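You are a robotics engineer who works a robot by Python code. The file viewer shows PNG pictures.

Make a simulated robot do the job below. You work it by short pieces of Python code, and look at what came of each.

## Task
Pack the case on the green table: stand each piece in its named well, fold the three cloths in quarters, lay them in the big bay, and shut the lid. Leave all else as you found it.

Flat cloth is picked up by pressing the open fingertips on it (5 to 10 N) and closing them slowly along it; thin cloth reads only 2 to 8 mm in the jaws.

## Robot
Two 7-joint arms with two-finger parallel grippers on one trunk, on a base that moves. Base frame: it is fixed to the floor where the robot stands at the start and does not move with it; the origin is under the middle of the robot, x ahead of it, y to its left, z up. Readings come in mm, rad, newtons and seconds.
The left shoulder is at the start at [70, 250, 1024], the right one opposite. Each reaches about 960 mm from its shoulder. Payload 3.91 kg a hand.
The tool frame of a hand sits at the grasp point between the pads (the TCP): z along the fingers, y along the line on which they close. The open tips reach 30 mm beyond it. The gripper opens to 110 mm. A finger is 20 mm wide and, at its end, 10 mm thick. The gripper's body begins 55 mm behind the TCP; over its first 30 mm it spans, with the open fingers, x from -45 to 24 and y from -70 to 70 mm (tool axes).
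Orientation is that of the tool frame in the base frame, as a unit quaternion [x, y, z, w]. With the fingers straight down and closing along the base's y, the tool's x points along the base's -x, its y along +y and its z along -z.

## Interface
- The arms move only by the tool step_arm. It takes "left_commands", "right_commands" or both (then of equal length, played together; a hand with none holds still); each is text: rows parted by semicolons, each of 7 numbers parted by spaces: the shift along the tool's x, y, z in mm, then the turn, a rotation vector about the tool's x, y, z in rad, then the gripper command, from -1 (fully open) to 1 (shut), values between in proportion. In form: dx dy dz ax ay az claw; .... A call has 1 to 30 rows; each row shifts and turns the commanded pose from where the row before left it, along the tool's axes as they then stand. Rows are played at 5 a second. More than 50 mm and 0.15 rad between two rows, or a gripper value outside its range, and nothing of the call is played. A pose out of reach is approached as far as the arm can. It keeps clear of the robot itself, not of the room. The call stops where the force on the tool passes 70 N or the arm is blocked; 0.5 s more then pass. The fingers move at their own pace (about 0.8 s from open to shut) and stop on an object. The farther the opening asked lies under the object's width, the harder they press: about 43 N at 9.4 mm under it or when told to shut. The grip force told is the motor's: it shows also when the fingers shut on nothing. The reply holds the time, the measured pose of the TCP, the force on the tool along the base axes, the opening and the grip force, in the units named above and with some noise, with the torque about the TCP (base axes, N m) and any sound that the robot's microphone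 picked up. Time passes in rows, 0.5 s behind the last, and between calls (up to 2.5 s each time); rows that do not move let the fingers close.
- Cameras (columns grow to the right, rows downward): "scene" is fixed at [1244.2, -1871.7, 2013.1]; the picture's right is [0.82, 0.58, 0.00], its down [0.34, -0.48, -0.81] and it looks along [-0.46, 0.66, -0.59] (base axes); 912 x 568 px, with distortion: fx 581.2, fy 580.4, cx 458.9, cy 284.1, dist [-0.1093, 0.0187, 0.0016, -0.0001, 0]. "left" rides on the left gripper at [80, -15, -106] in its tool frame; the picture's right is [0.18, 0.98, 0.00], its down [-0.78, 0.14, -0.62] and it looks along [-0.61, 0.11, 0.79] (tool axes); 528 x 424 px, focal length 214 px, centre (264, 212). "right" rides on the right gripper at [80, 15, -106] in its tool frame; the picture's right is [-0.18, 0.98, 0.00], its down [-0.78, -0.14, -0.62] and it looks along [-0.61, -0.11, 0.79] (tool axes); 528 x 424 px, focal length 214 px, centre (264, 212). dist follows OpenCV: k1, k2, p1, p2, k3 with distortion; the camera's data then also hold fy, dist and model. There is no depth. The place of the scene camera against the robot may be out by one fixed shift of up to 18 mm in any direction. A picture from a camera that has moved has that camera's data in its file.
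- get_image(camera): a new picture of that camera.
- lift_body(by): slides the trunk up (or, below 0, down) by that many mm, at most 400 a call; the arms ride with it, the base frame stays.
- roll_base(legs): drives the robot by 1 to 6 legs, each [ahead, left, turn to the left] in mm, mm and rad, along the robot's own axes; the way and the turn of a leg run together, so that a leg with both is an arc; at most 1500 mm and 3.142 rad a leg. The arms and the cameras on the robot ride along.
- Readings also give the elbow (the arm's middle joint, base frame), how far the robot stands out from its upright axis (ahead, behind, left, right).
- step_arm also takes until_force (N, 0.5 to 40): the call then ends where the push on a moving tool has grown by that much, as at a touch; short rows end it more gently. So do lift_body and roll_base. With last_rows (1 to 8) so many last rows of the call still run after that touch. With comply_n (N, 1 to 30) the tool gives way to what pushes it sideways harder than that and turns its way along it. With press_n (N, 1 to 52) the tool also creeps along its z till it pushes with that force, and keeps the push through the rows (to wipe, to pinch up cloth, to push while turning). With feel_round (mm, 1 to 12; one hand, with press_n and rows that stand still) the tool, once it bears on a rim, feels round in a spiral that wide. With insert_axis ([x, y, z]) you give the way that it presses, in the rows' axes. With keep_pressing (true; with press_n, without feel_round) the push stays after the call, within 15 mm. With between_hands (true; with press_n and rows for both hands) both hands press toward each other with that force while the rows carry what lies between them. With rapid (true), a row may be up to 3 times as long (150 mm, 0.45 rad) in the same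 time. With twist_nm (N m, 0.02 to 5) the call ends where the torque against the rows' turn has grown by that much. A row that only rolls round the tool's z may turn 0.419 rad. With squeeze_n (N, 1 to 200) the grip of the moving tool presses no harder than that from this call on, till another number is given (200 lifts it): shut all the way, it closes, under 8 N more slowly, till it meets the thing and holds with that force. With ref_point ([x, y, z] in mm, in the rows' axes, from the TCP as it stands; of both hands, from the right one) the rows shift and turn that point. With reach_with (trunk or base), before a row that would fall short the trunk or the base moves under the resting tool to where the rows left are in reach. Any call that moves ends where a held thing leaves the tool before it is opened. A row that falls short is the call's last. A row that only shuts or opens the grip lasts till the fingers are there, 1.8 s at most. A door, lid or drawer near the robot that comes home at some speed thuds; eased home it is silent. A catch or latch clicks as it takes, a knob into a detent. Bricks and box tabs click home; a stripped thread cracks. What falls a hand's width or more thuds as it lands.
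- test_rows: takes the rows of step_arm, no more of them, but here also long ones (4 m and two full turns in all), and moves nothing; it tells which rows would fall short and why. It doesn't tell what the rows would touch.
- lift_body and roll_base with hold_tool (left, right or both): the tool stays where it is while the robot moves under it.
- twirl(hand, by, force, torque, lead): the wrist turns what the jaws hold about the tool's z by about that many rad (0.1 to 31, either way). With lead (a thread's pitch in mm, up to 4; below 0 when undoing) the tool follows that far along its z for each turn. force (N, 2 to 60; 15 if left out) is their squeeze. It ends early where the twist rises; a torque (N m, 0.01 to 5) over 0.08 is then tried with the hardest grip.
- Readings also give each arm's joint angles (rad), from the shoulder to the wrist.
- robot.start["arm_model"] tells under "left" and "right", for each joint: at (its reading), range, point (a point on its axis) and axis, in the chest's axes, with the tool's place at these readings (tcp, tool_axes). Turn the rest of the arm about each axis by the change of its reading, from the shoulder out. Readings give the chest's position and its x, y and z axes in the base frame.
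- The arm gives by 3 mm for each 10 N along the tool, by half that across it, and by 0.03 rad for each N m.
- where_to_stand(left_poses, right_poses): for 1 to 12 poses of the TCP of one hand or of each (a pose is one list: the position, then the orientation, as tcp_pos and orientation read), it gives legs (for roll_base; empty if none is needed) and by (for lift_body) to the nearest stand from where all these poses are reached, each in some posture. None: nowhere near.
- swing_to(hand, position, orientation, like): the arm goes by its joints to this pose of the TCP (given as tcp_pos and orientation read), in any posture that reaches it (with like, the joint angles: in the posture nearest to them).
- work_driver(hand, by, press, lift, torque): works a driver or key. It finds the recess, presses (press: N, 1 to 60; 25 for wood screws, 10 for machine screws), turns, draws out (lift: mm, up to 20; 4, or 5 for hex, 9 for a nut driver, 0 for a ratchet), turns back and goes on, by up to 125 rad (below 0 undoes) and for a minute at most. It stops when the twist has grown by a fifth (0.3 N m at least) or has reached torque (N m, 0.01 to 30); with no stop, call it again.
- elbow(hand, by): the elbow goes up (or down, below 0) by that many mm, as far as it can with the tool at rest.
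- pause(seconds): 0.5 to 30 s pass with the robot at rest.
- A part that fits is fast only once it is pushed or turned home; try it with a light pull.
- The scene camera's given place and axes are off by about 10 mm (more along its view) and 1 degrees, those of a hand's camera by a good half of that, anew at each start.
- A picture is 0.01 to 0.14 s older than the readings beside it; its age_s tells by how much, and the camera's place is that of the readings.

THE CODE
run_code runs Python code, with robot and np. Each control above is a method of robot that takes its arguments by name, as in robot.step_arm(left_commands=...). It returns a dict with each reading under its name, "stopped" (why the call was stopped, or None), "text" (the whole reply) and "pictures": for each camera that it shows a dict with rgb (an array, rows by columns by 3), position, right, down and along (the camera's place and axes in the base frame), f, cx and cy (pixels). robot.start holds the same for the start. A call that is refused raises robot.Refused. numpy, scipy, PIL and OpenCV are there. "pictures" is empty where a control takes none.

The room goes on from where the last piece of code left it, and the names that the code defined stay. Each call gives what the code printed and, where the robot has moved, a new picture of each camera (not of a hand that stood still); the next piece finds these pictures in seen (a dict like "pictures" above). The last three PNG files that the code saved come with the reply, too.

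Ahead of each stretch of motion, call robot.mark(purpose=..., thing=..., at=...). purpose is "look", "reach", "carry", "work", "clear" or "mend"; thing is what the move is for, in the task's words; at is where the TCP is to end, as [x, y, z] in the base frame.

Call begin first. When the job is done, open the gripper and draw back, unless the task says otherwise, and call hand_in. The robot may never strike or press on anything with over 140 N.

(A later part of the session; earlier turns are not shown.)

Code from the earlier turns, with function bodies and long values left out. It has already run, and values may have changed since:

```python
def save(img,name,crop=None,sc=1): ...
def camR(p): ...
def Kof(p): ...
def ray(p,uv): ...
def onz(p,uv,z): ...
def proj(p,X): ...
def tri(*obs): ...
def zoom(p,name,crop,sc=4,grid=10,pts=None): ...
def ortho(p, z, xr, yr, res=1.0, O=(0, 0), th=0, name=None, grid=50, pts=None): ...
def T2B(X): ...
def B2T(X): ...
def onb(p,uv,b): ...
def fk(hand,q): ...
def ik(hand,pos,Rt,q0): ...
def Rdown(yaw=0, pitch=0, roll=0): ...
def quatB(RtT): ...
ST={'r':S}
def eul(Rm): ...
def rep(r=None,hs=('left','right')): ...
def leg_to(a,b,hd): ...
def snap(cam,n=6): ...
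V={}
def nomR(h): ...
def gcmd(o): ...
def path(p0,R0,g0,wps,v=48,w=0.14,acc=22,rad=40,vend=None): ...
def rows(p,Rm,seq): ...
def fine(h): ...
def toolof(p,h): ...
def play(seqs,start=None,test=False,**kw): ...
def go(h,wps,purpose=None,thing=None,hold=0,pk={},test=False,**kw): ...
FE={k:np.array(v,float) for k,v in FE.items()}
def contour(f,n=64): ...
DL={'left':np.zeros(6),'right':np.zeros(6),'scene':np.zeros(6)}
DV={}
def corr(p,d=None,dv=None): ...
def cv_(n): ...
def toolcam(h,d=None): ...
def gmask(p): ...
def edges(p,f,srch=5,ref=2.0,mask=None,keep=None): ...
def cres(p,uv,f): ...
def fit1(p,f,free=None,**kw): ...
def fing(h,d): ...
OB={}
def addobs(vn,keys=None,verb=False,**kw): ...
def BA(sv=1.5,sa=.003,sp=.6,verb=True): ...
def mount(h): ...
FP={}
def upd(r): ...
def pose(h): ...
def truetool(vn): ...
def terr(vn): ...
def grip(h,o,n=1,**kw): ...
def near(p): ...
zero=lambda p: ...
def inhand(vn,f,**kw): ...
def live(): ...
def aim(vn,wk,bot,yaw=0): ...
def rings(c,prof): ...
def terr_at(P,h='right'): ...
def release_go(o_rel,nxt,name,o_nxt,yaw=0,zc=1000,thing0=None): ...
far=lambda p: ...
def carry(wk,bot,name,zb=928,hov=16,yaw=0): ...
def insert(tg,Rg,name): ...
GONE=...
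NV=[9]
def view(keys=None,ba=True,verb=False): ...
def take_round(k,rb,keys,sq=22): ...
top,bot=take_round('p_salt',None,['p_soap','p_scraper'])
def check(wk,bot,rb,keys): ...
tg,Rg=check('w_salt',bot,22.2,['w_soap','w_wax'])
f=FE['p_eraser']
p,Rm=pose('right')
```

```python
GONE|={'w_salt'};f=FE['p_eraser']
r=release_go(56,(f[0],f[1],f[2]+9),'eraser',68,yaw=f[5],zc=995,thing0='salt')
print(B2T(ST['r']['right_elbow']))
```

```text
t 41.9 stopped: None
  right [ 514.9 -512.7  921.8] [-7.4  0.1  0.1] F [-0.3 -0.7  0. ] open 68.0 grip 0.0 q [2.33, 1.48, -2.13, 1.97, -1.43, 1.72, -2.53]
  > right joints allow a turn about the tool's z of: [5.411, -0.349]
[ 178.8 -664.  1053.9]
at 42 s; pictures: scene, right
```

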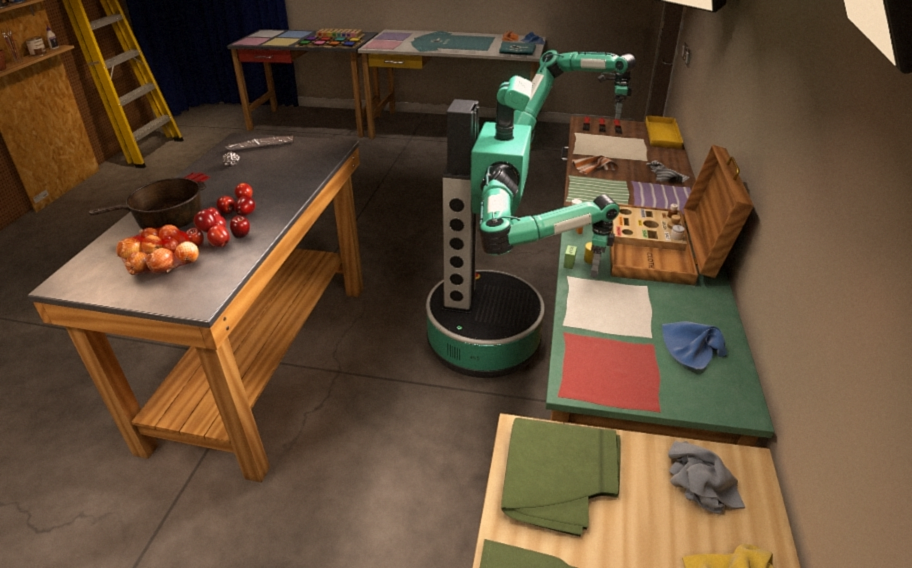

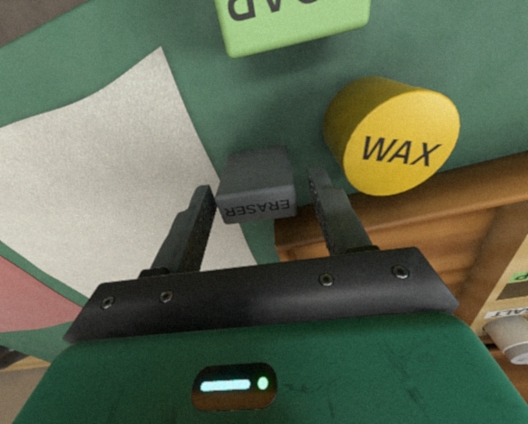

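```python
def take_box(k,keys,sq=22):
    n0=view(keys+[k])
    grip('right',0,squeeze_n=sq);GONE.add(k)
    n=view(keys);p=cv_(n);f=FE[k].copy();tp,tR=truetool(n)
    f[1]=tp[1];f[5]=eul(tR)[0]
    top,g,e,m=inhand(n,f,free=[0,1,5],mask=zero(p),srch=4);print('top',top,g,m,'turn in hand',g[5]-eul(tR)[0])
    f=g.copy();f[2]=849.5
    bot=tR.T@(f[:3]-tp)
    zoom(V[n],'a.png',(195,115,325,250),7,pts=np.r_[e,proj(p,T2B(contour(f)[0]))]);return top,bot,g[5]-eul(tR)[0]
top,bot,dy=take_box('p_eraser',['p_wax','p_soap']);print(bot,FE['p_eraser'])
```

```text
cost 282.2 it 7 last step 0.26
r11 seen ['p_wax', 'p_eraser'] err [ 0.8  1.7 -0.3]
t 43.3 stopped: None
  right [ 514.4 -512.6  921.9] [-7.4  0.1 -0.1] F [-0.2 -0.1  0.5] open 48.1 grip 20.3 q [2.32, 1.48, -2.12, 1.98, -1.44, 1.72, -2.53]
  > right joints allow a turn about the tool's z of: [5.411, -0.349]
cost 283.8 it 7 last step 0.79
r12 seen ['p_wax'] err [ 0.5  1.1 -0.1]
top [-0.  -0.2  9.1] [ 514.9 -511.6  912.6   24.2   11.9   -7.8] 0.1598903382115177 turn in hand -0.38781242965186014
[-0.  -0.1 72.3] [ 515.  -512.8  912.6   24.2   11.9   -7.9]
at 43 s; pictures: scene, right, a.png
```

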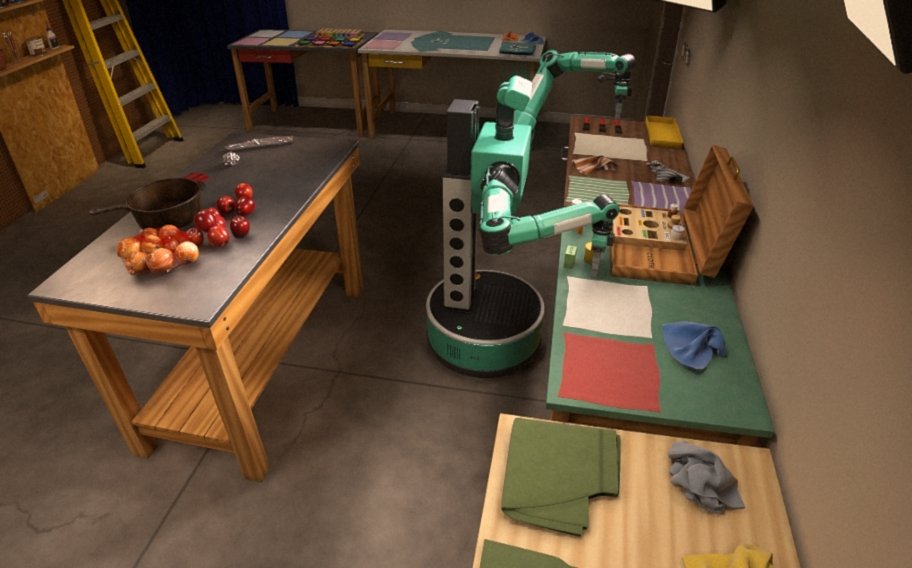

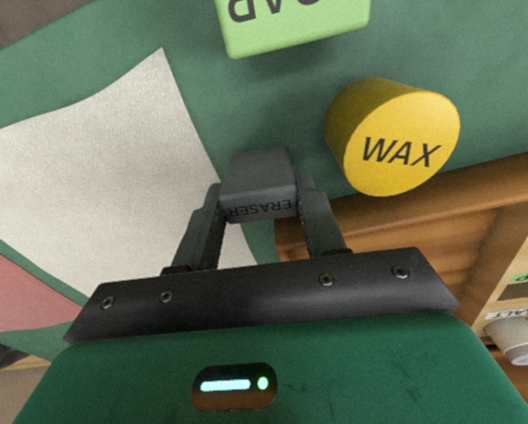

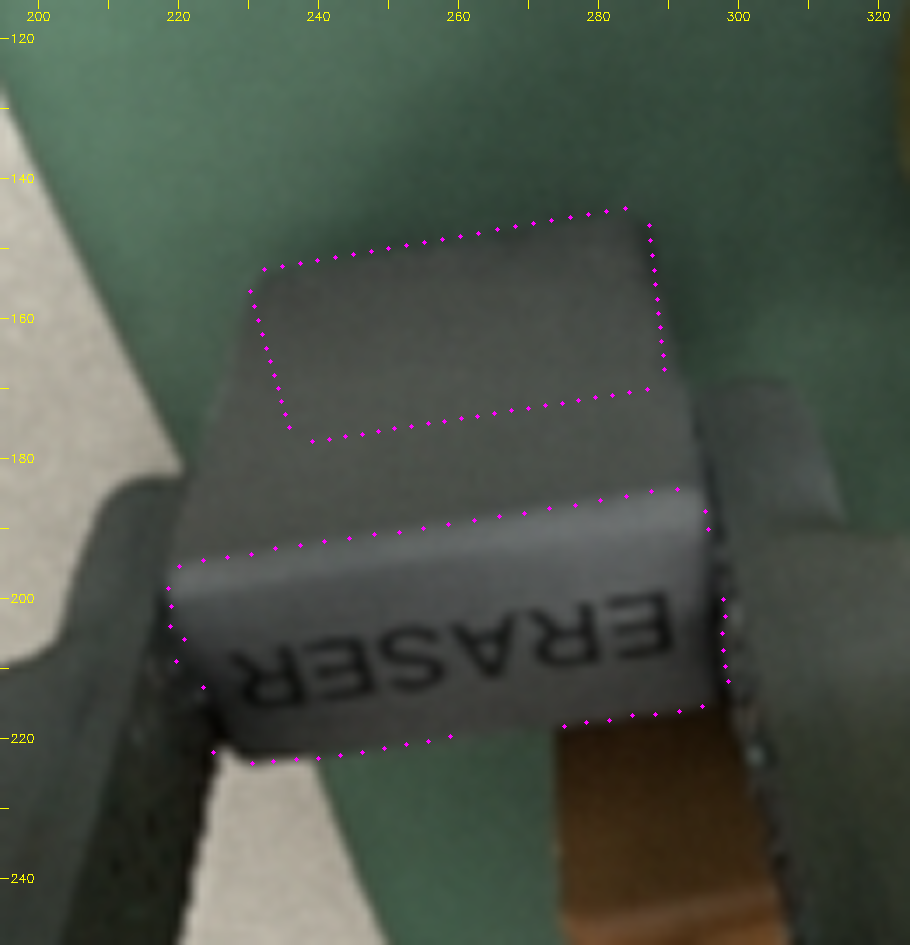

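```python
r=carry('w_eraser',bot,'eraser',zb=930,yaw=0.2)
```

```text
t 47.1 stopped: None
  right [ 728.4 -107.   978.4] [-0.1 -0.2 -0. ] F [-0.2 -0.5 -1. ] open 48.1 grip 20.2 q [2.05, 0.34, -1.95, 1.34, -1.09, 1.49, -2.25]
  > right joints allow a turn about the tool's z of: [5.585, -0.698]
at 47 s; pictures: scene, right
```

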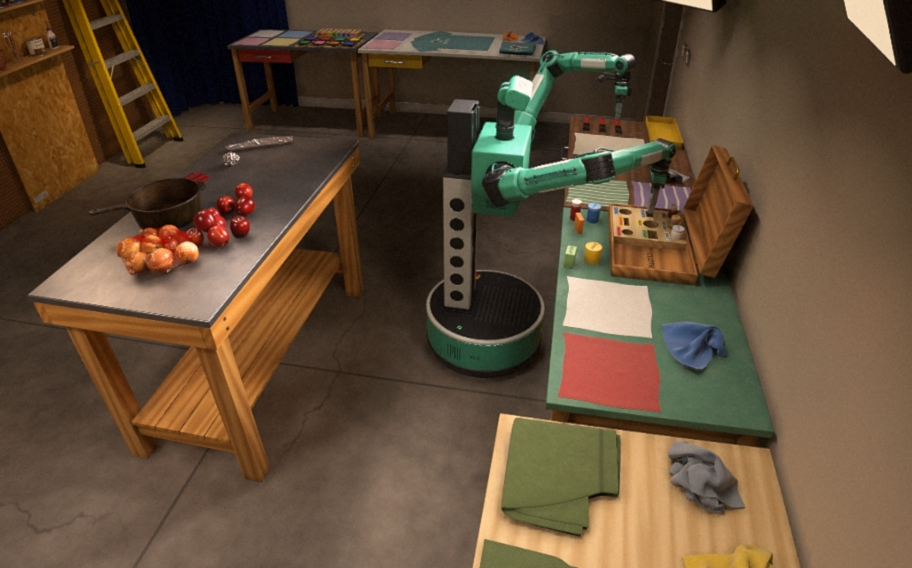

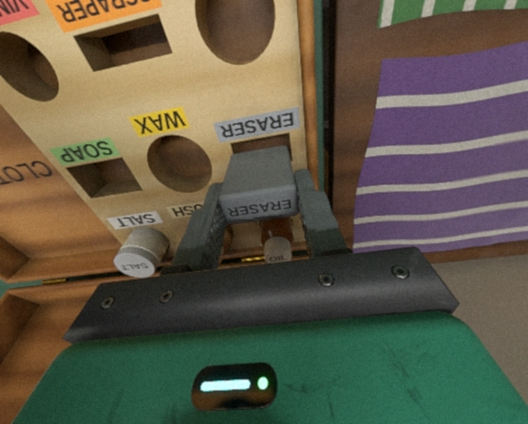

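```python
def checkb(wk,bot,hb,ha,dy,keys):
    n=view(keys);p=cv_(n);tp,tR=truetool(n);b=tp+tR@bot;fb=np.r_[b,hb,ha,eul(tR)[0]+dy]
    zoom(V[n],'a.png',(190,105,330,240),7,pts=np.r_[proj(p,T2B(contour(FE[wk])[0])),proj(p,T2B(contour(fb)[0]))])
    print(FE[wk]);return aim(n,wk,bot,yaw=FE[wk][5]-dy)
tg,Rg=checkb('w_eraser',bot,24.1,11.3,-.2,['w_soap','w_wax','w_soda','w_scraper','w_vinegar']);print(tg,eul(Rg))
```

```text
cost 305.4 it 7 last step 0.08
r13 seen ['w_soap', 'w_wax', 'w_soda', 'w_scraper', 'w_vinegar'] err [1.4 0.9 1.7]
[ 729.3 -105.3  889.6   26.5   12.6    0.1]
foot now off the well by [ 0.4 -0.9 18.2] true tilt [ 0.1 -0.1 -0. ]
[ 727.9 -106.1  960.1] [ 0.1 -0.1 -0. ]
at 47 s; pictures: a.png
```

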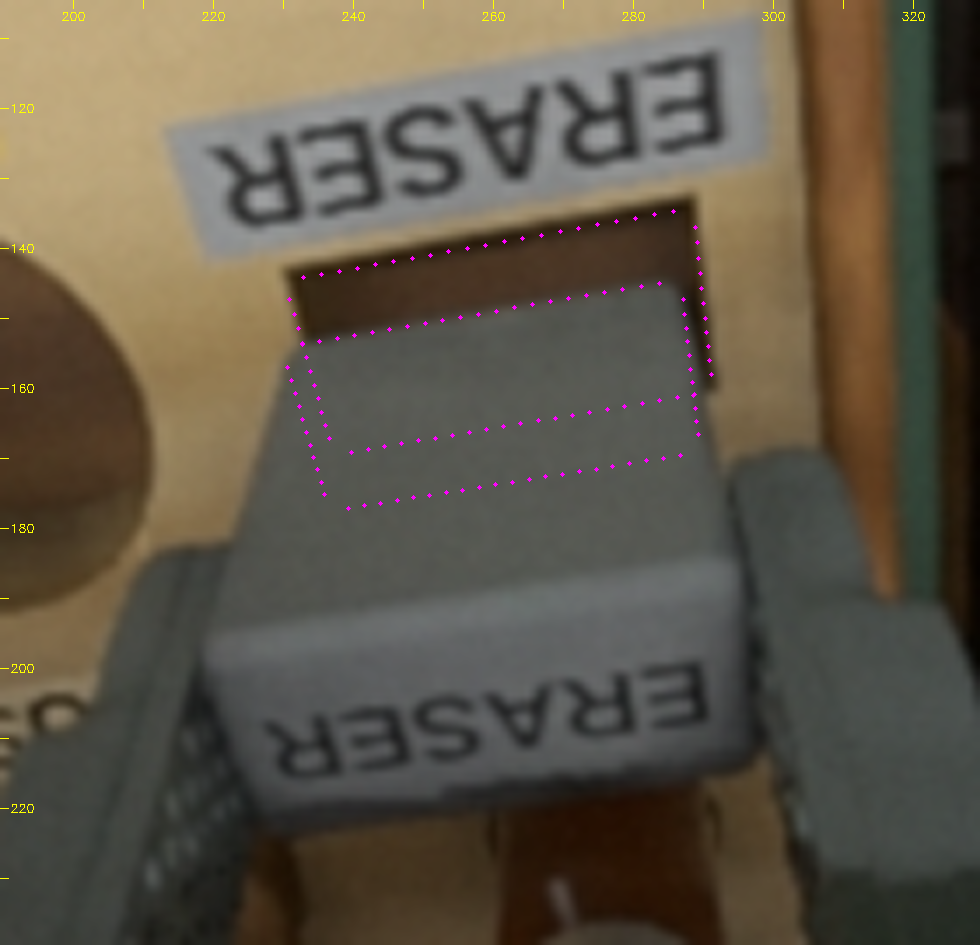

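```python
ok=insert(tg+[-.6,0,0],Rg,'eraser')
if ok:
    GONE|={'w_eraser'};f=FE['p_wax'];print(f)
    r=release_go(60,(f[0],f[1],f[2]+11),'wax',76,zc=990,thing0='eraser')
```

```text
t 50.1 stopped: stopped in row 12 (right hand): the force on the tool changed by as much as was asked; the commanded pose now lies on the row's line, as far along as the tool got
  right [ 726.8 -106.1  930.7] [0.4 0.2 0. ] F [-0.6 -0.7  0.4] open 48.1 grip 19.4 q [2.0, 0.34, -1.98, 1.39, -1.13, 1.4, -2.23]
  > right joints allow a turn about the tool's z of: [5.411, -0.698]
  > stopped in row 12 (right hand): the force on the tool changed by as much as was asked; the commanded pose now lies on the row's line, as far along as the tool got
against the mouth of the well [ -0.5   0.  -29.4]
[ 506.2 -428.1  908.1   29.4]
t 54.2 stopped: None
  right [ 505.9 -429.1  917.4] [ 0.  -0.2 -0.1] F [-0.3 -0.3  0. ] open 77.1 grip 0.0 q [2.27, 1.37, -2.09, 2.12, -1.38, 1.64, -2.42]
  > right joints allow a turn about the tool's z of: [5.411, -0.524]
at 54 s; pictures: scene, right
```

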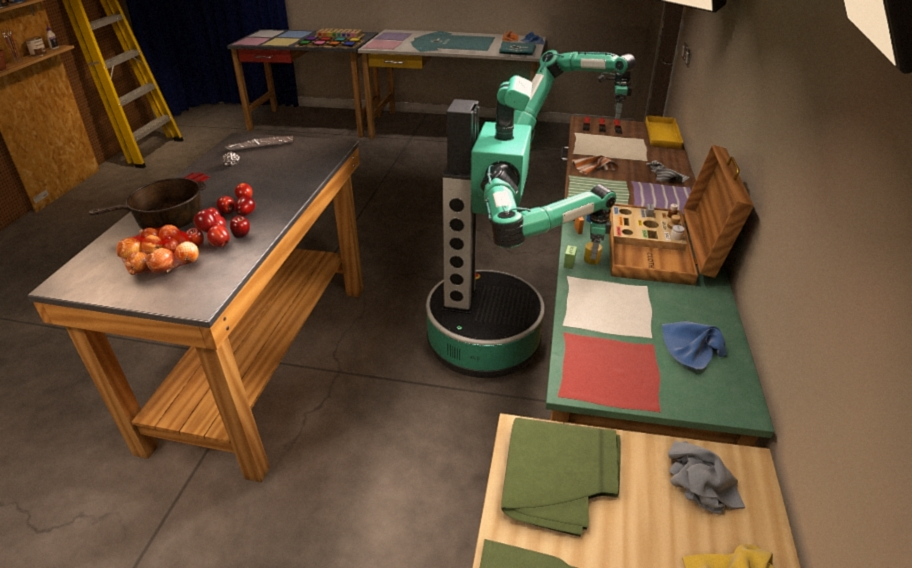

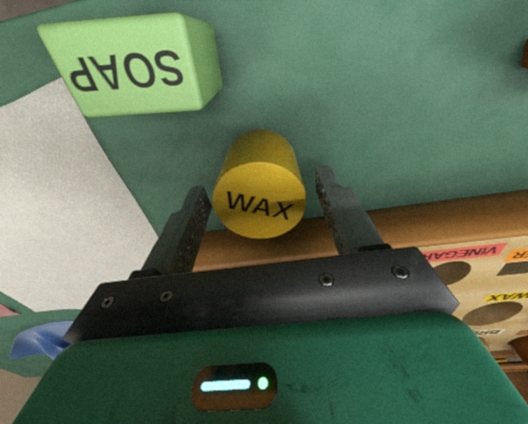

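```python
tc=toolcam('right')
for uv in [(315,172),(319,189),(329.5,189.5),(350,248)]:
    d=ray(tc,uv);o=tc['position'];print(uv,o+d*(10-o[0])/d[0]-[0,26.1,0])
n=view(['p_wax','p_soap'])
top,bot=take_round('p_wax',28.3,['p_soap'])
```

```text
(315, 172) [10.  11.6 22.3]
(319, 189) [10.  10.2  2.7]
(329.5, 189.5) [10.  15.5  0.7]
(350, 248) [ 10.   13.5 -41.8]
cost 312.5 it 7 last step 0.06
r14 seen ['p_wax', 'p_soap'] err [ 0.9  0.9 -0.3]
t 55.4 stopped: None
  right [ 505.2 -429.2  917.3] [0.  0.  0.1] F [-0.1 -0.4  0.1] open 57.8 grip 19.1 q [2.27, 1.37, -2.09, 2.13, -1.38, 1.64, -2.42]
  > right joints allow a turn about the tool's z of: [5.411, -0.524]
cost 342.8 it 7 last step 4.55
r15 seen ['p_soap'] err [-2.6  1.1 -0.6]
top [0.4 0.1 8.5] [ 502.2 -428.   908.2   29.4] 0.2081211435587002
Traceback (most recent call last):
  File "code32", line 6, in <module>
    top,bot=take_round('p_wax',28.3,['p_soap'])
            ~~~~~~~~~~^^^^^^^^^^^^^^^^^^^^^^^^^
  File "code24", line 13, in take_round
    bot,g,e2,m=inhand(n,f,free=[0,1],mask=zero(p),keep=near(p),srch=4);print('bottom',bot,g,m)
               ~~~~~~^^^^^^^^^^^^^^^^^^^^^^^^^^^^^^^^^^^^^^^^^^^^^^^^^
  File "code16", line 11, in inhand
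    return tR.T@(g[:3]-tp),g,e,m
                 ~^^^^
TypeError: 'NoneType' object is not subscriptable
at 55 s; pictures: scene, right
```

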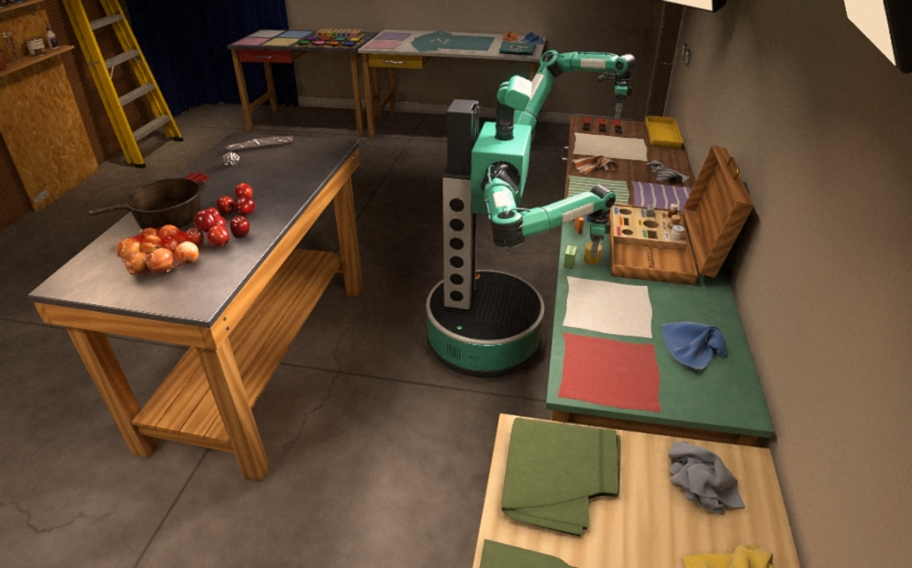

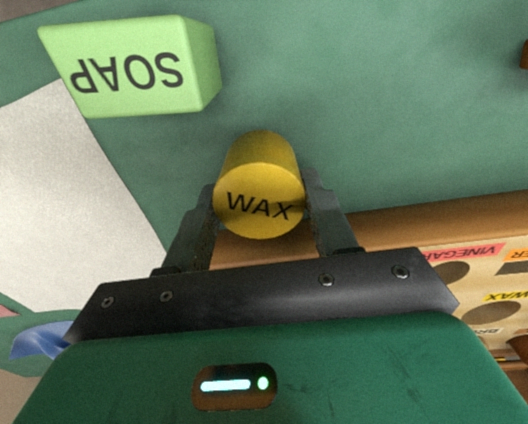

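```python
def BA(sv=1.5,sa=.003,sp=.6,verb=True):
    fs=sorted({k for v,k in OB});vs=sorted({v for v,k in OB if V[v]['cam']!='scene'});cs=['left','right','scene']
    idx={};x0=[]
    for k in fs: idx[k]=np.arange(len(x0),len(x0)+len(FE[k]));x0+=list(FE[k])
    for c in cs: idx[c]=np.arange(len(x0),len(x0)+6);x0+=list(DL[c]*[1,1,1,300,300,300])
    for v in vs: idx[v]=np.arange(len(x0),len(x0)+6);x0+=list(DV.get(v,np.zeros(6))*[1,1,1,300,300,300])
    x0=np.array(x0);sc6=np.array([1,1,1,1/300,1/300,1/300]);ws=[k for k in fs if k[0] in 'wl']
    terms=[]
    for (v,k),e in OB.items():
        c=V[v]['cam'];ii=np.r_[idx[k],idx[c],idx[v] if v in idx else []].astype(int)
        def fn(x,v=v,k=k,e=e[::2],c=c):
            return cres(corr(V[v],x[idx[c]]*sc6,x[idx[v]]*sc6 if v in idx else None),e,x[idx[k]])/sp
        terms.append((fn,ii,True))
    for c in ('left','right'):
        terms.append((lambda x,c=c:np.r_[fing(c,x[idx[c]]*sc6)/.4,x[idx[c]]*sc6/[4,4,4,.007,.007,.007]],idx[c],False))
    terms.append((lambda x:x[idx['scene']]*sc6/[12,12,15,.012,.012,.012],idx['scene'],False))
    for v in vs: terms.append((lambda x,v=v:x[idx[v]]*sc6/[sv,sv,sv,sa,sa,sa],idx[v],False))
    zi=np.array([idx[k][2] for k in ws]);terms.append((lambda x:(x[zi]-x[zi].mean())/.15,zi,False))
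    for k in fs: terms.append((lambda x,k=k:(x[idx[k]]-x0[idx[k]])/30,idx[k],False))
    x=x0.copy()
    for it in range(12):
        H=np.zeros((len(x),len(x)));g=np.zeros(len(x));cost=0
        for fn,ii,rob in terms:
            r=fn(x);J=np.zeros((len(r),len(ii)));w=1/(1+(r*sp/.4)**2) if rob else np.ones(len(r));cost+=r@(w*r)
            for j,i in enumerate(ii): y=x.copy();y[i]+=.01;J[:,j]=(fn(y)-r)/.01
            H[np.ix_(ii,ii)]+=J.T@(J*w[:,None]);g[ii]+=J.T@(w*r)
        dx=np.linalg.solve(H+1e-3*np.eye(len(x)),-g);x+=dx
        if abs(dx).max()<.03: break
    for k in fs: FE[k]=x[idx[k]]
    for c in cs: DL[c]=x[idx[c]]*sc6
    for v in vs: DV[v]=x[idx[v]]*sc6
    if abs(dx).max()>.05 or verb: print('cost',round(cost,1),'it',it,'last step',round(abs(dx).max(),2))
    if verb:
        for k in fs: print(k,FE[k])
        for c in cs: print(c,DL[c][:3],np.degrees(DL[c][3:]).round(2).tolist())
DV['r15']=DV['r14'].copy();BA();print(terr('r15'))
p=cv_('r15');f=FE['p_wax'].copy()
top,g,e,m=inhand('r15',f,free=[0,1],mask=zero(p),srch=4);print('top',top,g,m)
f=g.copy();f[2]=849.5;f[3]=28.3
bot,g,e2,m=inhand('r15',f,free=[0,1],mask=zero(p),keep=near(p),srch=2);print('bottom',bot,g,m)
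zoom(V['r15'],'a.png',(195,105,325,250),6,pts=np.r_[e,e2])
```

```text
cost 260.8 it 11 last step 0.1
p_eraser [ 513.8 -513.7  912.7   24.4   11.9   -7.7]
p_oil [ 533.2 -213.8  930.5   13.7]
p_salt [ 426.8 -365.   920.3   21.4]
p_scraper [ 450.9 -225.9  912.    29.8    8.8   16.6]
p_soap [ 425.4 -471.   908.4   28.7   16.6   -6.8]
p_soda [ 506.7 -136.   916.5   25. ]
p_vinegar [ 434.7 -136.1  928.3   19.7]
p_wax [ 504.7 -428.9  908.3   29.4]
w_brush [ 816.9 -186.2  889.    27.1]
w_eraser [ 727.8 -106.1  889.    26.5   12.7    0.2]
w_oil [ 816.8 -105.7  889.    19. ]
w_salt [ 817.  -266.1  889.    23.6]
w_scraper [ 633.5 -186.8  889.    31.3    9.8    0.1]
w_soap [ 727.4 -266.5  889.    30.2   18.3    0.1]
w_soda [ 633.1 -106.1  889.    25.5]
w_vinegar [ 633.7 -267.1  889.    21. ]
w_wax [ 727.3 -186.4  889.    30.3]
left [-4.1  0.2  6.1] [0.52, 0.07, 0.85]
right [ 3.1 -4.4  4.8] [-0.63, 0.03, -0.27]
scene [ 0.7 10.3 -3.3] [0.23, 0.04, -0.28]
[-0.2  0.1 -0.6]
top [0.6 0.1 8.5] [ 504.4 -429.   908.3   29.4] 0.13969626997926762
bottom [ 0.8  0.1 67.2] [ 504.3 -428.9  849.5   28.3] 0.15205671447997404
at 55 s; pictures: a.png
```

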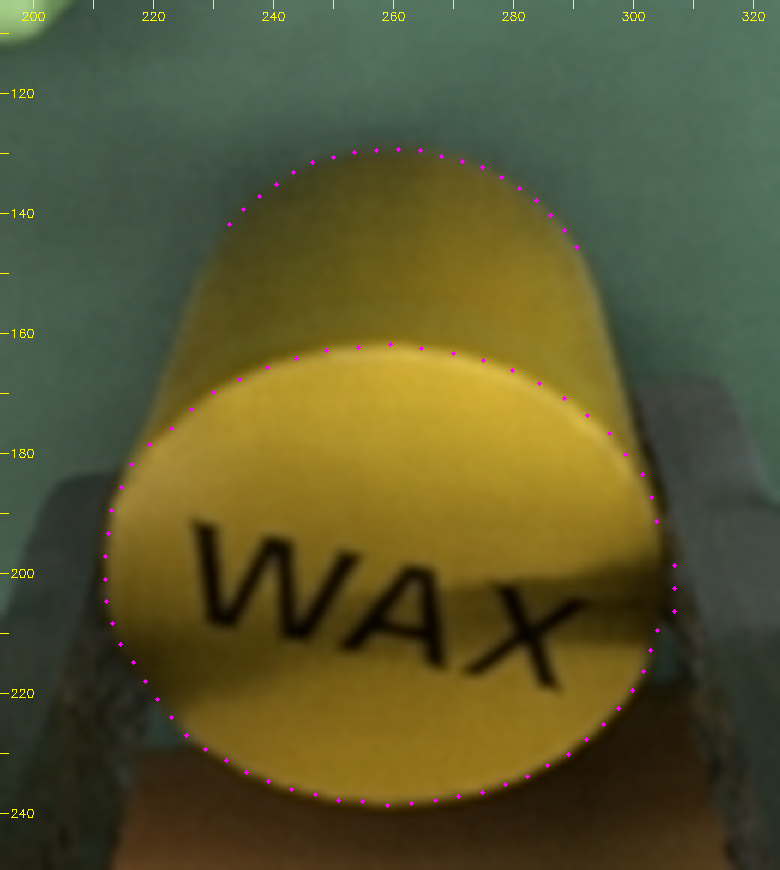

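```python
bot=np.array([.5,.1,67.2])
r=carry('w_wax',bot,'wax',zb=928)
```

```text
t 58.0 stopped: None
  right [ 729.1 -186.6  972.9] [ 0.1 -0.1  0.3] F [-0.2 -1.1 -1.2] open 57.6 grip 19.3 q [2.05, 0.49, -1.97, 1.41, -1.12, 1.49, -2.33]
  > right joints allow a turn about the tool's z of: [5.585, -0.698]
at 58 s; pictures: scene, right
```

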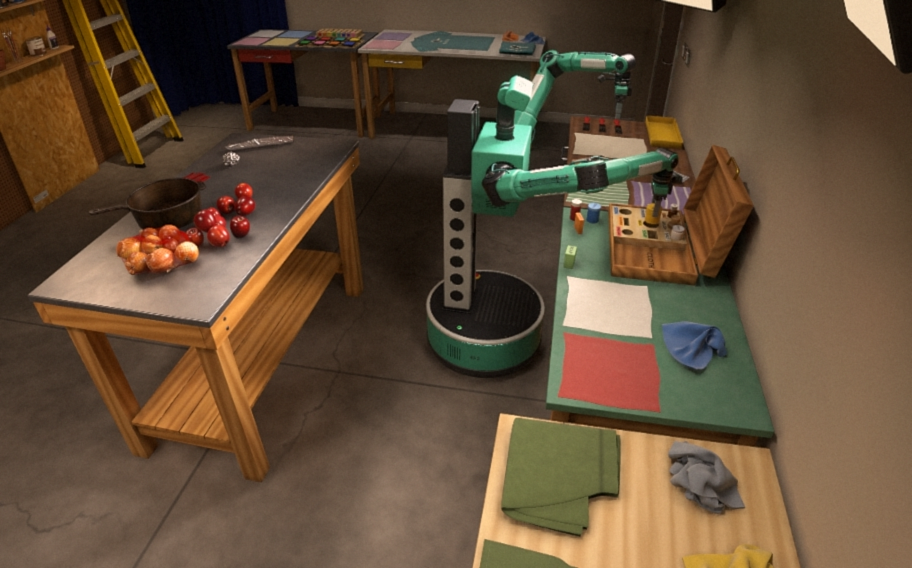

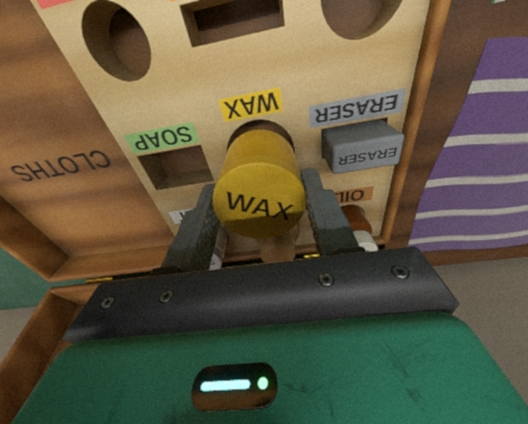

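```python
tg,Rg=check('w_wax',bot,28.5,['w_soap','w_soda','w_scraper','w_vinegar']);print(tg)
```

```text
cost 271.2 it 11 last step 0.11
r16 seen ['w_soap', 'w_scraper', 'w_vinegar'] err [-0.2  0.  -0. ]
rim by this picture, off the model by [-0.2  0.2] 0.06691772280045655
foot by this picture, off the model by [-0.4 -0.3] 0.24596666924818797
foot now off the well by [ 1.   0.2 16.6] true tilt [ 0.3 -0.1  0.3]
[ 728.1 -186.5  956.3]
at 58 s; pictures: a.png
```

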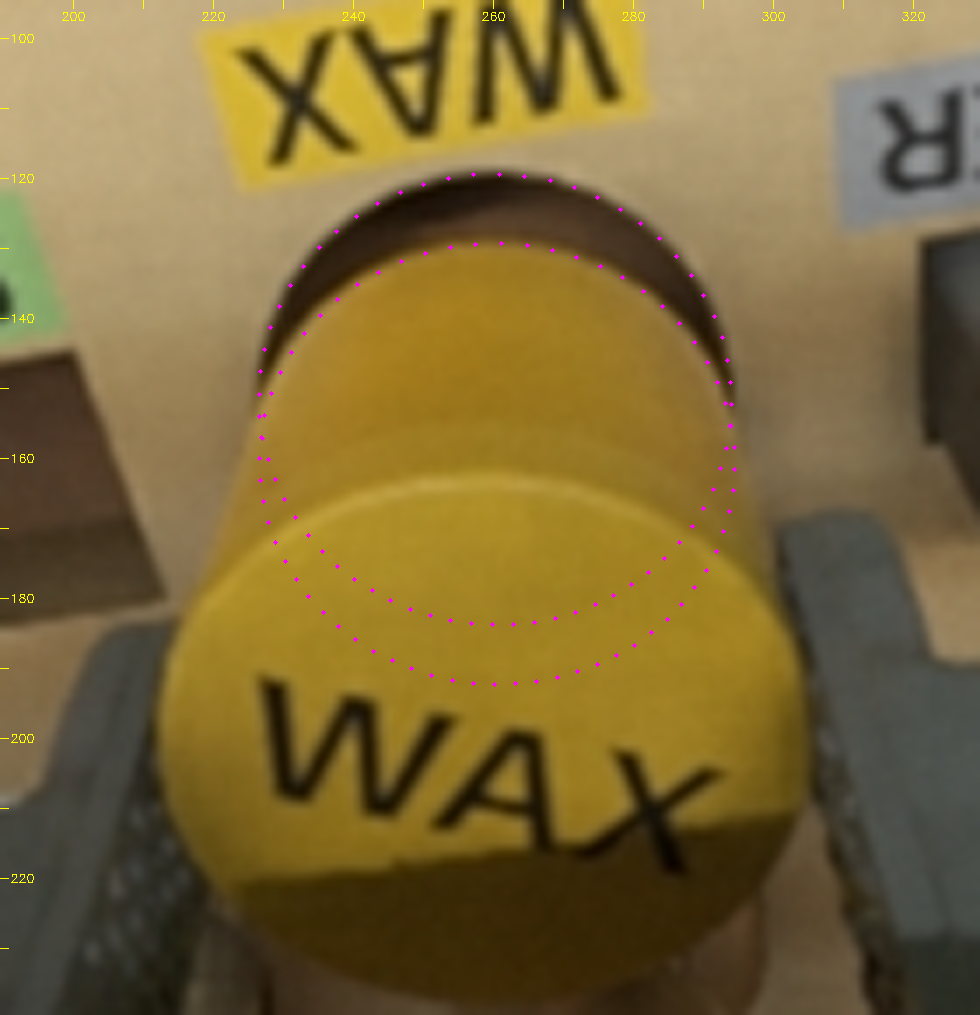

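```python
ok=insert(tg,Rg,'wax')
if ok:
    GONE|={'w_wax'};f=FE['p_soap'];print(f)
    r=release_go(68,(f[0],f[1],f[2]+11),'soap',76,yaw=f[5],zc=988,thing0='wax')
```

```text
t 61.0 stopped: stopped in row 12 (right hand): the force on the tool changed by as much as was asked; the commanded pose now lies on the row's line, as far along as the tool got
  right [ 728.3 -186.1  925.8] [-0.4 -0.1 -0.3] F [-0.2 -1.6  0.2] open 57.6 grip 19.3 q [2.0, 0.5, -2.0, 1.45, -1.17, 1.42, -2.3]
  > right joints allow a turn about the tool's z of: [5.411, -0.698]
  > stopped in row 12 (right hand): the force on the tool changed by as much as was asked; the commanded pose now lies on the row's line, as far along as the tool got
against the mouth of the well [  0.3   0.4 -30.5]
[ 425.4 -471.   908.4   28.7   16.6   -6.8]
t 66.2 stopped: None
  right [ 425.9 -471.   918.3] [-6.6  0.   0.1] F [-0.2 -0.4  0.3] open 76.6 grip 0.1 q [2.34, 1.66, -2.03, 2.27, -1.42, 1.84, -2.39]
  > right joints allow a turn about the tool's z of: [5.236, -0.524]
at 66 s; pictures: scene, right
```

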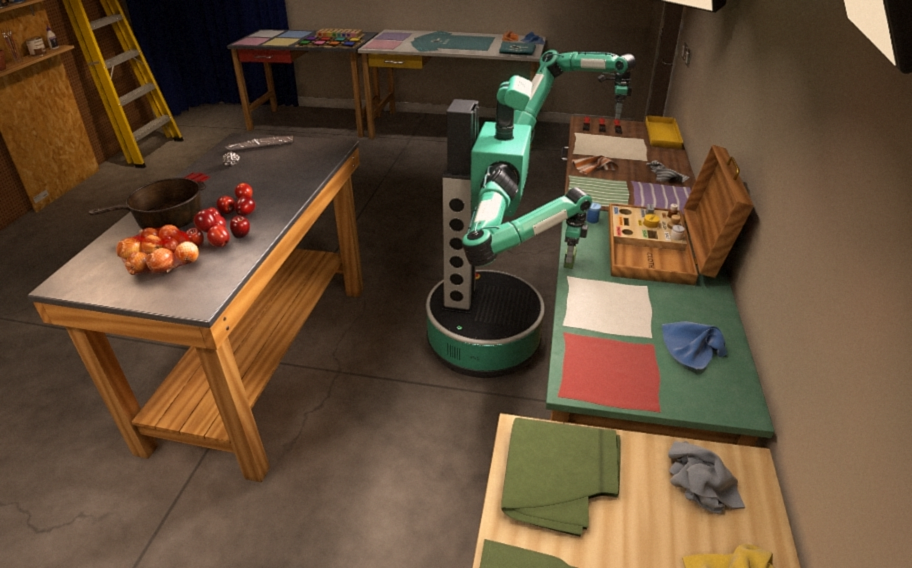

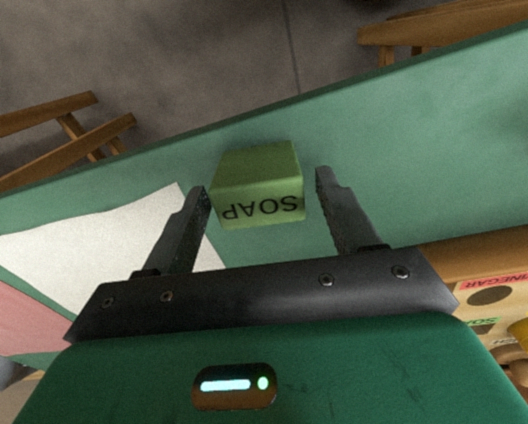

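```python
top,bot,dy=take_box('p_soap',['w_vinegar'],sq=20);print(bot)
if abs(dy)<1.5 and np.linalg.norm(top[:2])<2.5:
    r=carry('w_soap',bot,'soap',zb=930,yaw=-dy/2)
```

```text
r17 seen [] err [-0.3  0.3 -0.4]
t 67.6 stopped: None
  right [ 426.4 -471.1  918.6] [-6.6 -0.1  0.2] F [-0.2 -0.5  0.1] open 57.6 grip 16.8 q [2.34, 1.66, -2.03, 2.27, -1.42, 1.84, -2.39]
  > right joints allow a turn about the tool's z of: [5.236, -0.524]
r18 seen [] err [-0.3  0.3 -0.4]
top [ 0.1 -0.2  9.8] [ 426.  -470.9  908.4   28.7   16.6   -6.7] 0.37970683538092637 turn in hand -0.026755099823916773
[ 0.  -0.4 68.7]
t 70.9 stopped: None
  right [ 727.8 -267.1  973.8] [-0.1  0.3  0.1] F [-0.1 -0.8 -1.2] open 57.6 grip 16.5 q [2.08, 0.63, -2.01, 1.44, -1.16, 1.5, -2.44]
  > right joints allow a turn about the tool's z of: [5.585, -0.524]
at 71 s; pictures: scene, right, a.png
```

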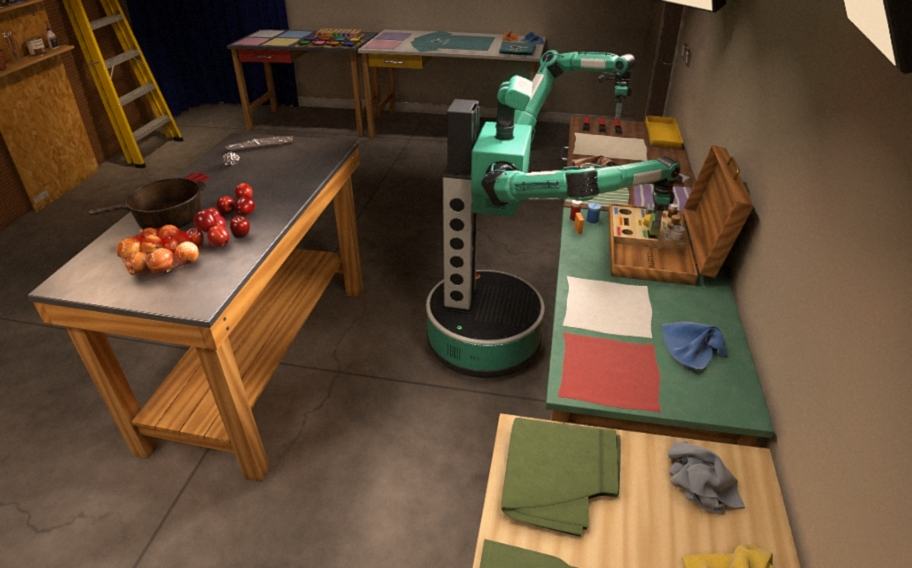

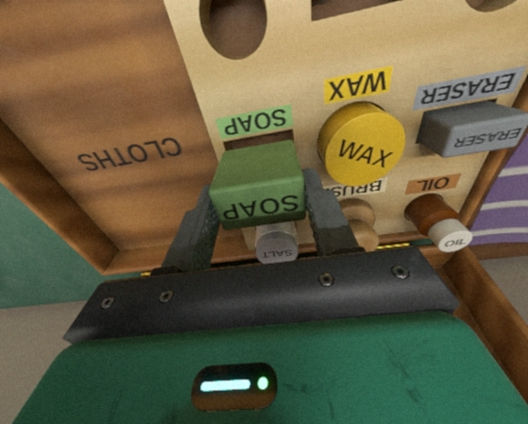

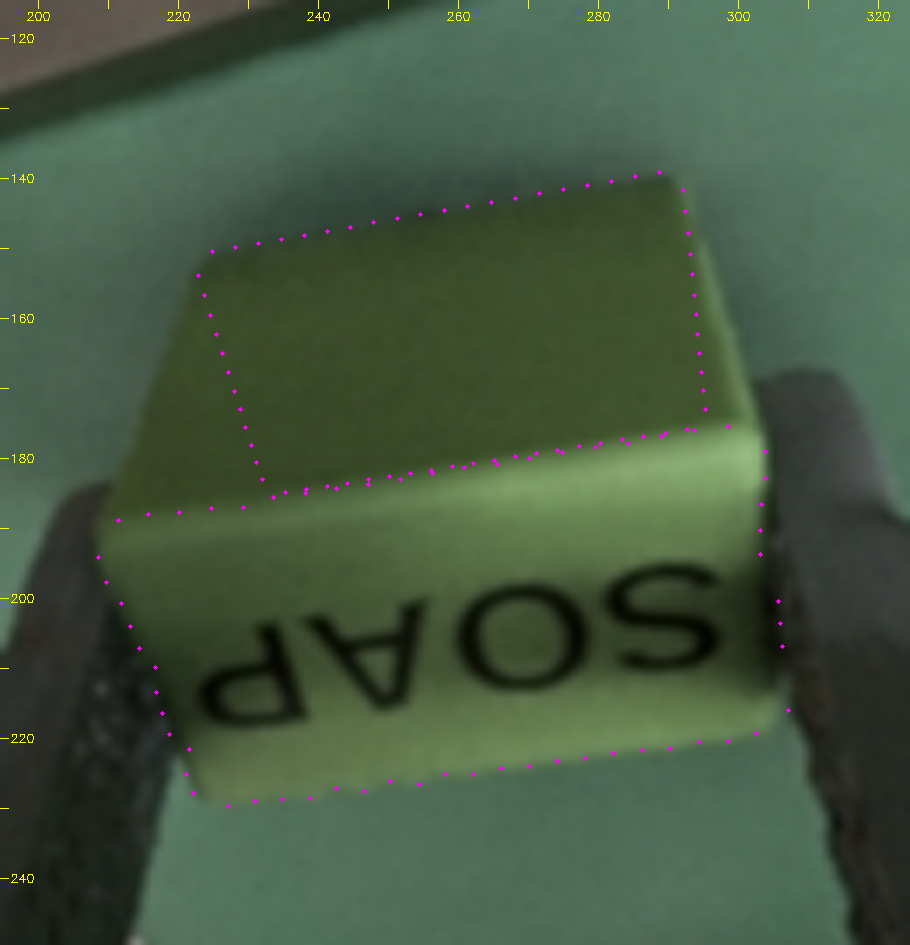

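```python
tg,Rg=checkb('w_soap',bot,28.8,16.6,dy,['w_soda','w_scraper','w_vinegar']);print(tg,eul(Rg))
```

```text
cost 272.6 it 11 last step 0.22
r19 seen ['w_vinegar'] err [-0.2  0.1 -1. ]
[ 727.5 -266.5  889.1   30.2   18.3    0.1]
foot now off the well by [ 0.4 -0.8 15. ] true tilt [-0.1  0.3  0.1]
[ 727.7 -266.2  958.8] [ 0.2  0.  -0. ]
at 71 s; pictures: a.png
```

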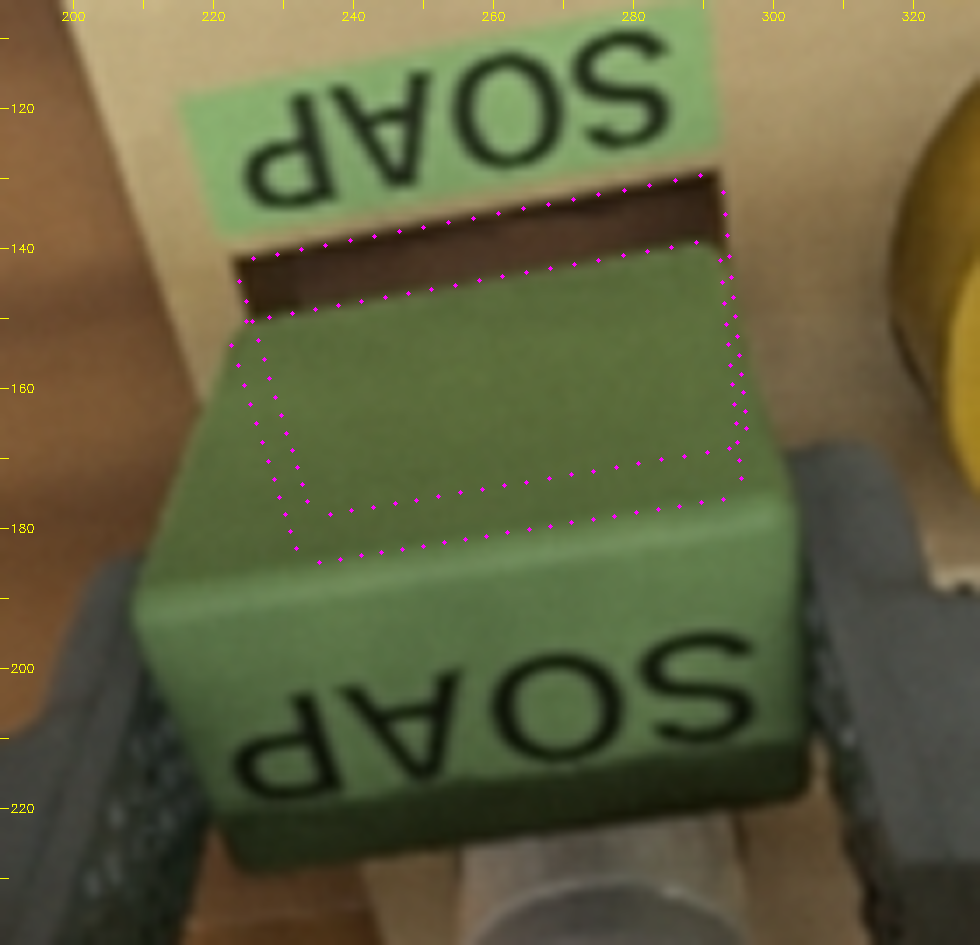

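```python
ok=insert(tg+[0,-.2,0],Rg,'soap')
if ok:
    GONE|={'w_soap'};f=FE['p_scraper'];print(f)
    r=release_go(67,(f[0],f[1],f[2]+9),'scraper',78,yaw=f[5],zc=990,thing0='soap')
```

```text
t 73.8 stopped: stopped in row 11 (right hand): the force on the tool changed by as much as was asked; the commanded pose now lies on the row's line, as far along as the tool got
  right [ 727.5 -266.9  927.2] [-0.2 -0.2 -0. ] F [ 0.2 -1.2  0.2] open 57.6 grip 16.8 q [2.02, 0.64, -2.04, 1.48, -1.19, 1.44, -2.42]
  > right joints allow a turn about the tool's z of: [5.585, -0.524]
  > stopped in row 11 (right hand): the force on the tool changed by as much as was asked; the commanded pose now lies on the row's line, as far along as the tool got
against the mouth of the well [ -0.2  -0.5 -31.6]
[ 450.9 -225.9  912.    29.8    8.8   16.6]
t 76.9 stopped: None
  right [ 450.  -226.6  919.9] [16.6  0.3 -0.3] F [ 0.1 -0.4  0.1] open 77.5 grip 0.0 q [2.22, 0.92, -2.0, 2.38, -1.23, 1.38, -2.1]
  > right joints allow a turn about the tool's z of: [5.236, -0.873]
at 77 s; pictures: scene, right
```

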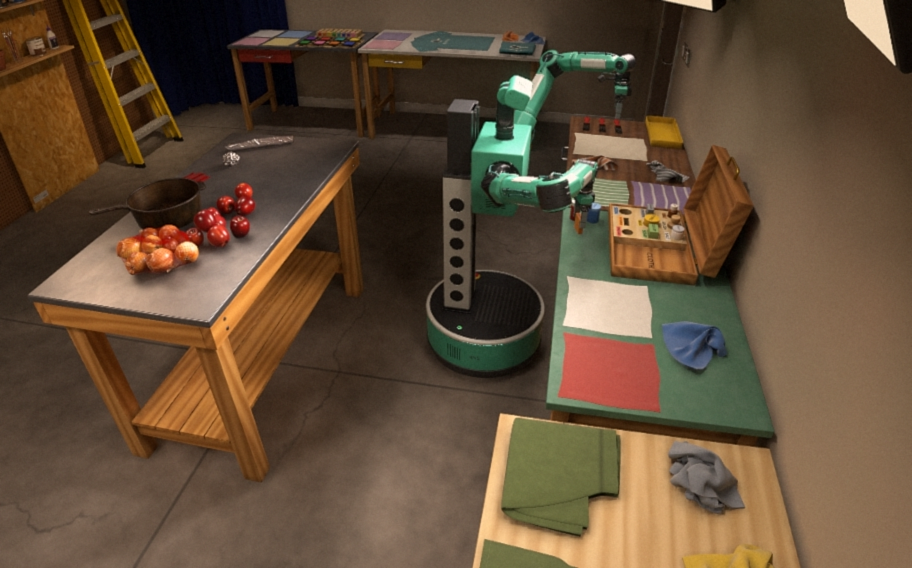

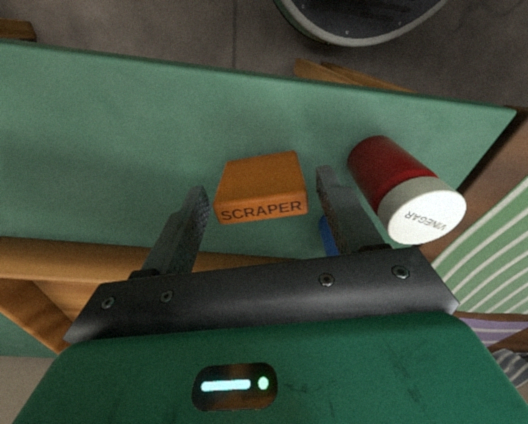

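```python
top,bot,dy=take_box('p_scraper',['p_vinegar'],sq=20);print(bot,FE['p_scraper'])
if abs(dy)<1.5 and np.linalg.norm(top[:2])<2.5:
    r=carry('w_scraper',bot,'scraper',zb=930,yaw=-dy)
```

```text
cost 279.3 it 11 last step 0.26
r20 seen ['p_vinegar', 'p_scraper'] err [-0.3 -0.3 -0. ]
t 78.4 stopped: None
  right [ 450.8 -226.8  920.5] [16.8  0.1 -0.1] F [-0.9 -1.5  2.6] open 59.5 grip 16.9 q [2.22, 0.92, -2.0, 2.37, -1.23, 1.38, -2.1]
  > right joints allow a turn about the tool's z of: [5.236, -0.873]
cost 282.2 it 11 last step 0.07
r21 seen ['p_vinegar'] err [-0.5 -0.5 -0.2]
top [-1.7  1.   8.5] [ 451.7 -225.8  911.8   29.9    8.8   16.8] 0.17184136997260863 turn in hand -0.08165717820931562
[-1.6  1.1 70.8] [ 451.  -225.8  911.8   29.9    8.8   16.5]
t 80.4 stopped: None
  right [ 631.6 -187.9  975.9] [ 0.2 -0.  -0. ] F [-0.5 -0.8 -0.5] open 59.3 grip 20.9 q [2.16, 0.63, -1.98, 1.77, -1.12, 1.45, -2.14]
  > right joints allow a turn about the tool's z of: [5.411, -0.873]
at 80 s; pictures: scene, right, a.png
```

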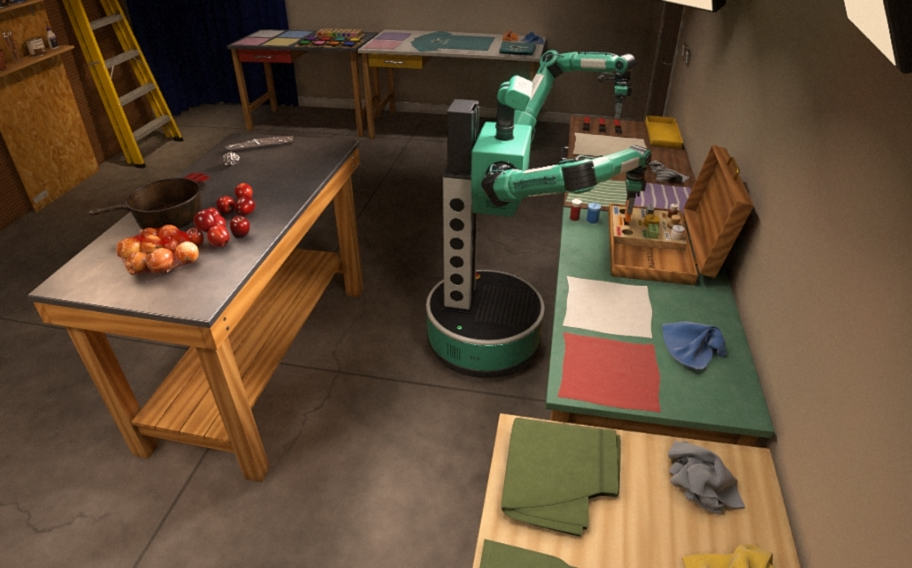

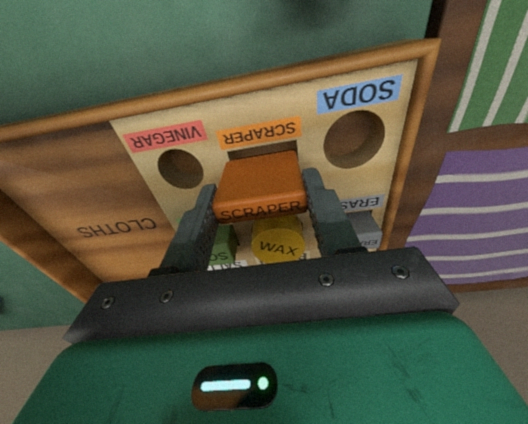

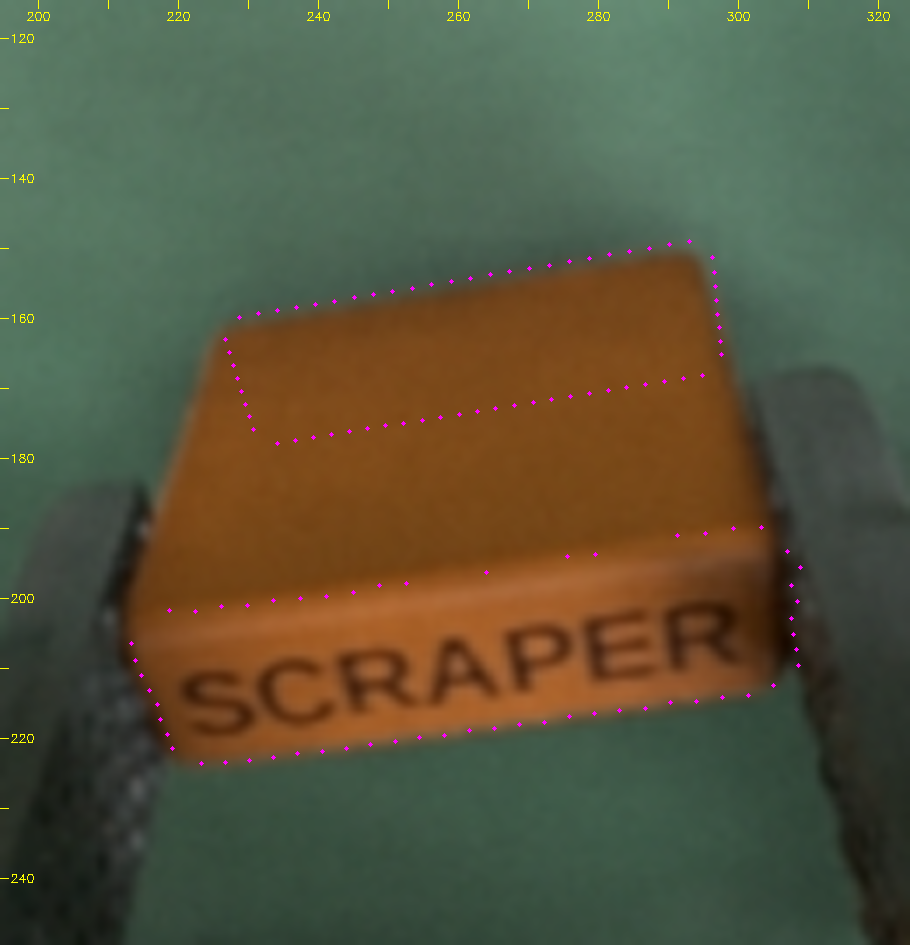

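```python
bot=np.array([-1.6,0,70.8])
tg,Rg=checkb('w_scraper',bot,29.8,8.0,0,['w_soda','w_vinegar']);print(tg,eul(Rg))
```

```text
cost 286.1 it 11 last step 0.12
r22 seen ['w_soda', 'w_vinegar'] err [ 0.4 -0.  -0.3]
[ 633.7 -186.7  889.2   31.4    9.9    0.1]
foot now off the well by [-0.1 -1.3 15.5] true tilt [ 0.3  0.  -0.1]
[ 631.7 -186.7  960.3] [ 0.1 -0.   0.1]
at 80 s; pictures: a.png
```

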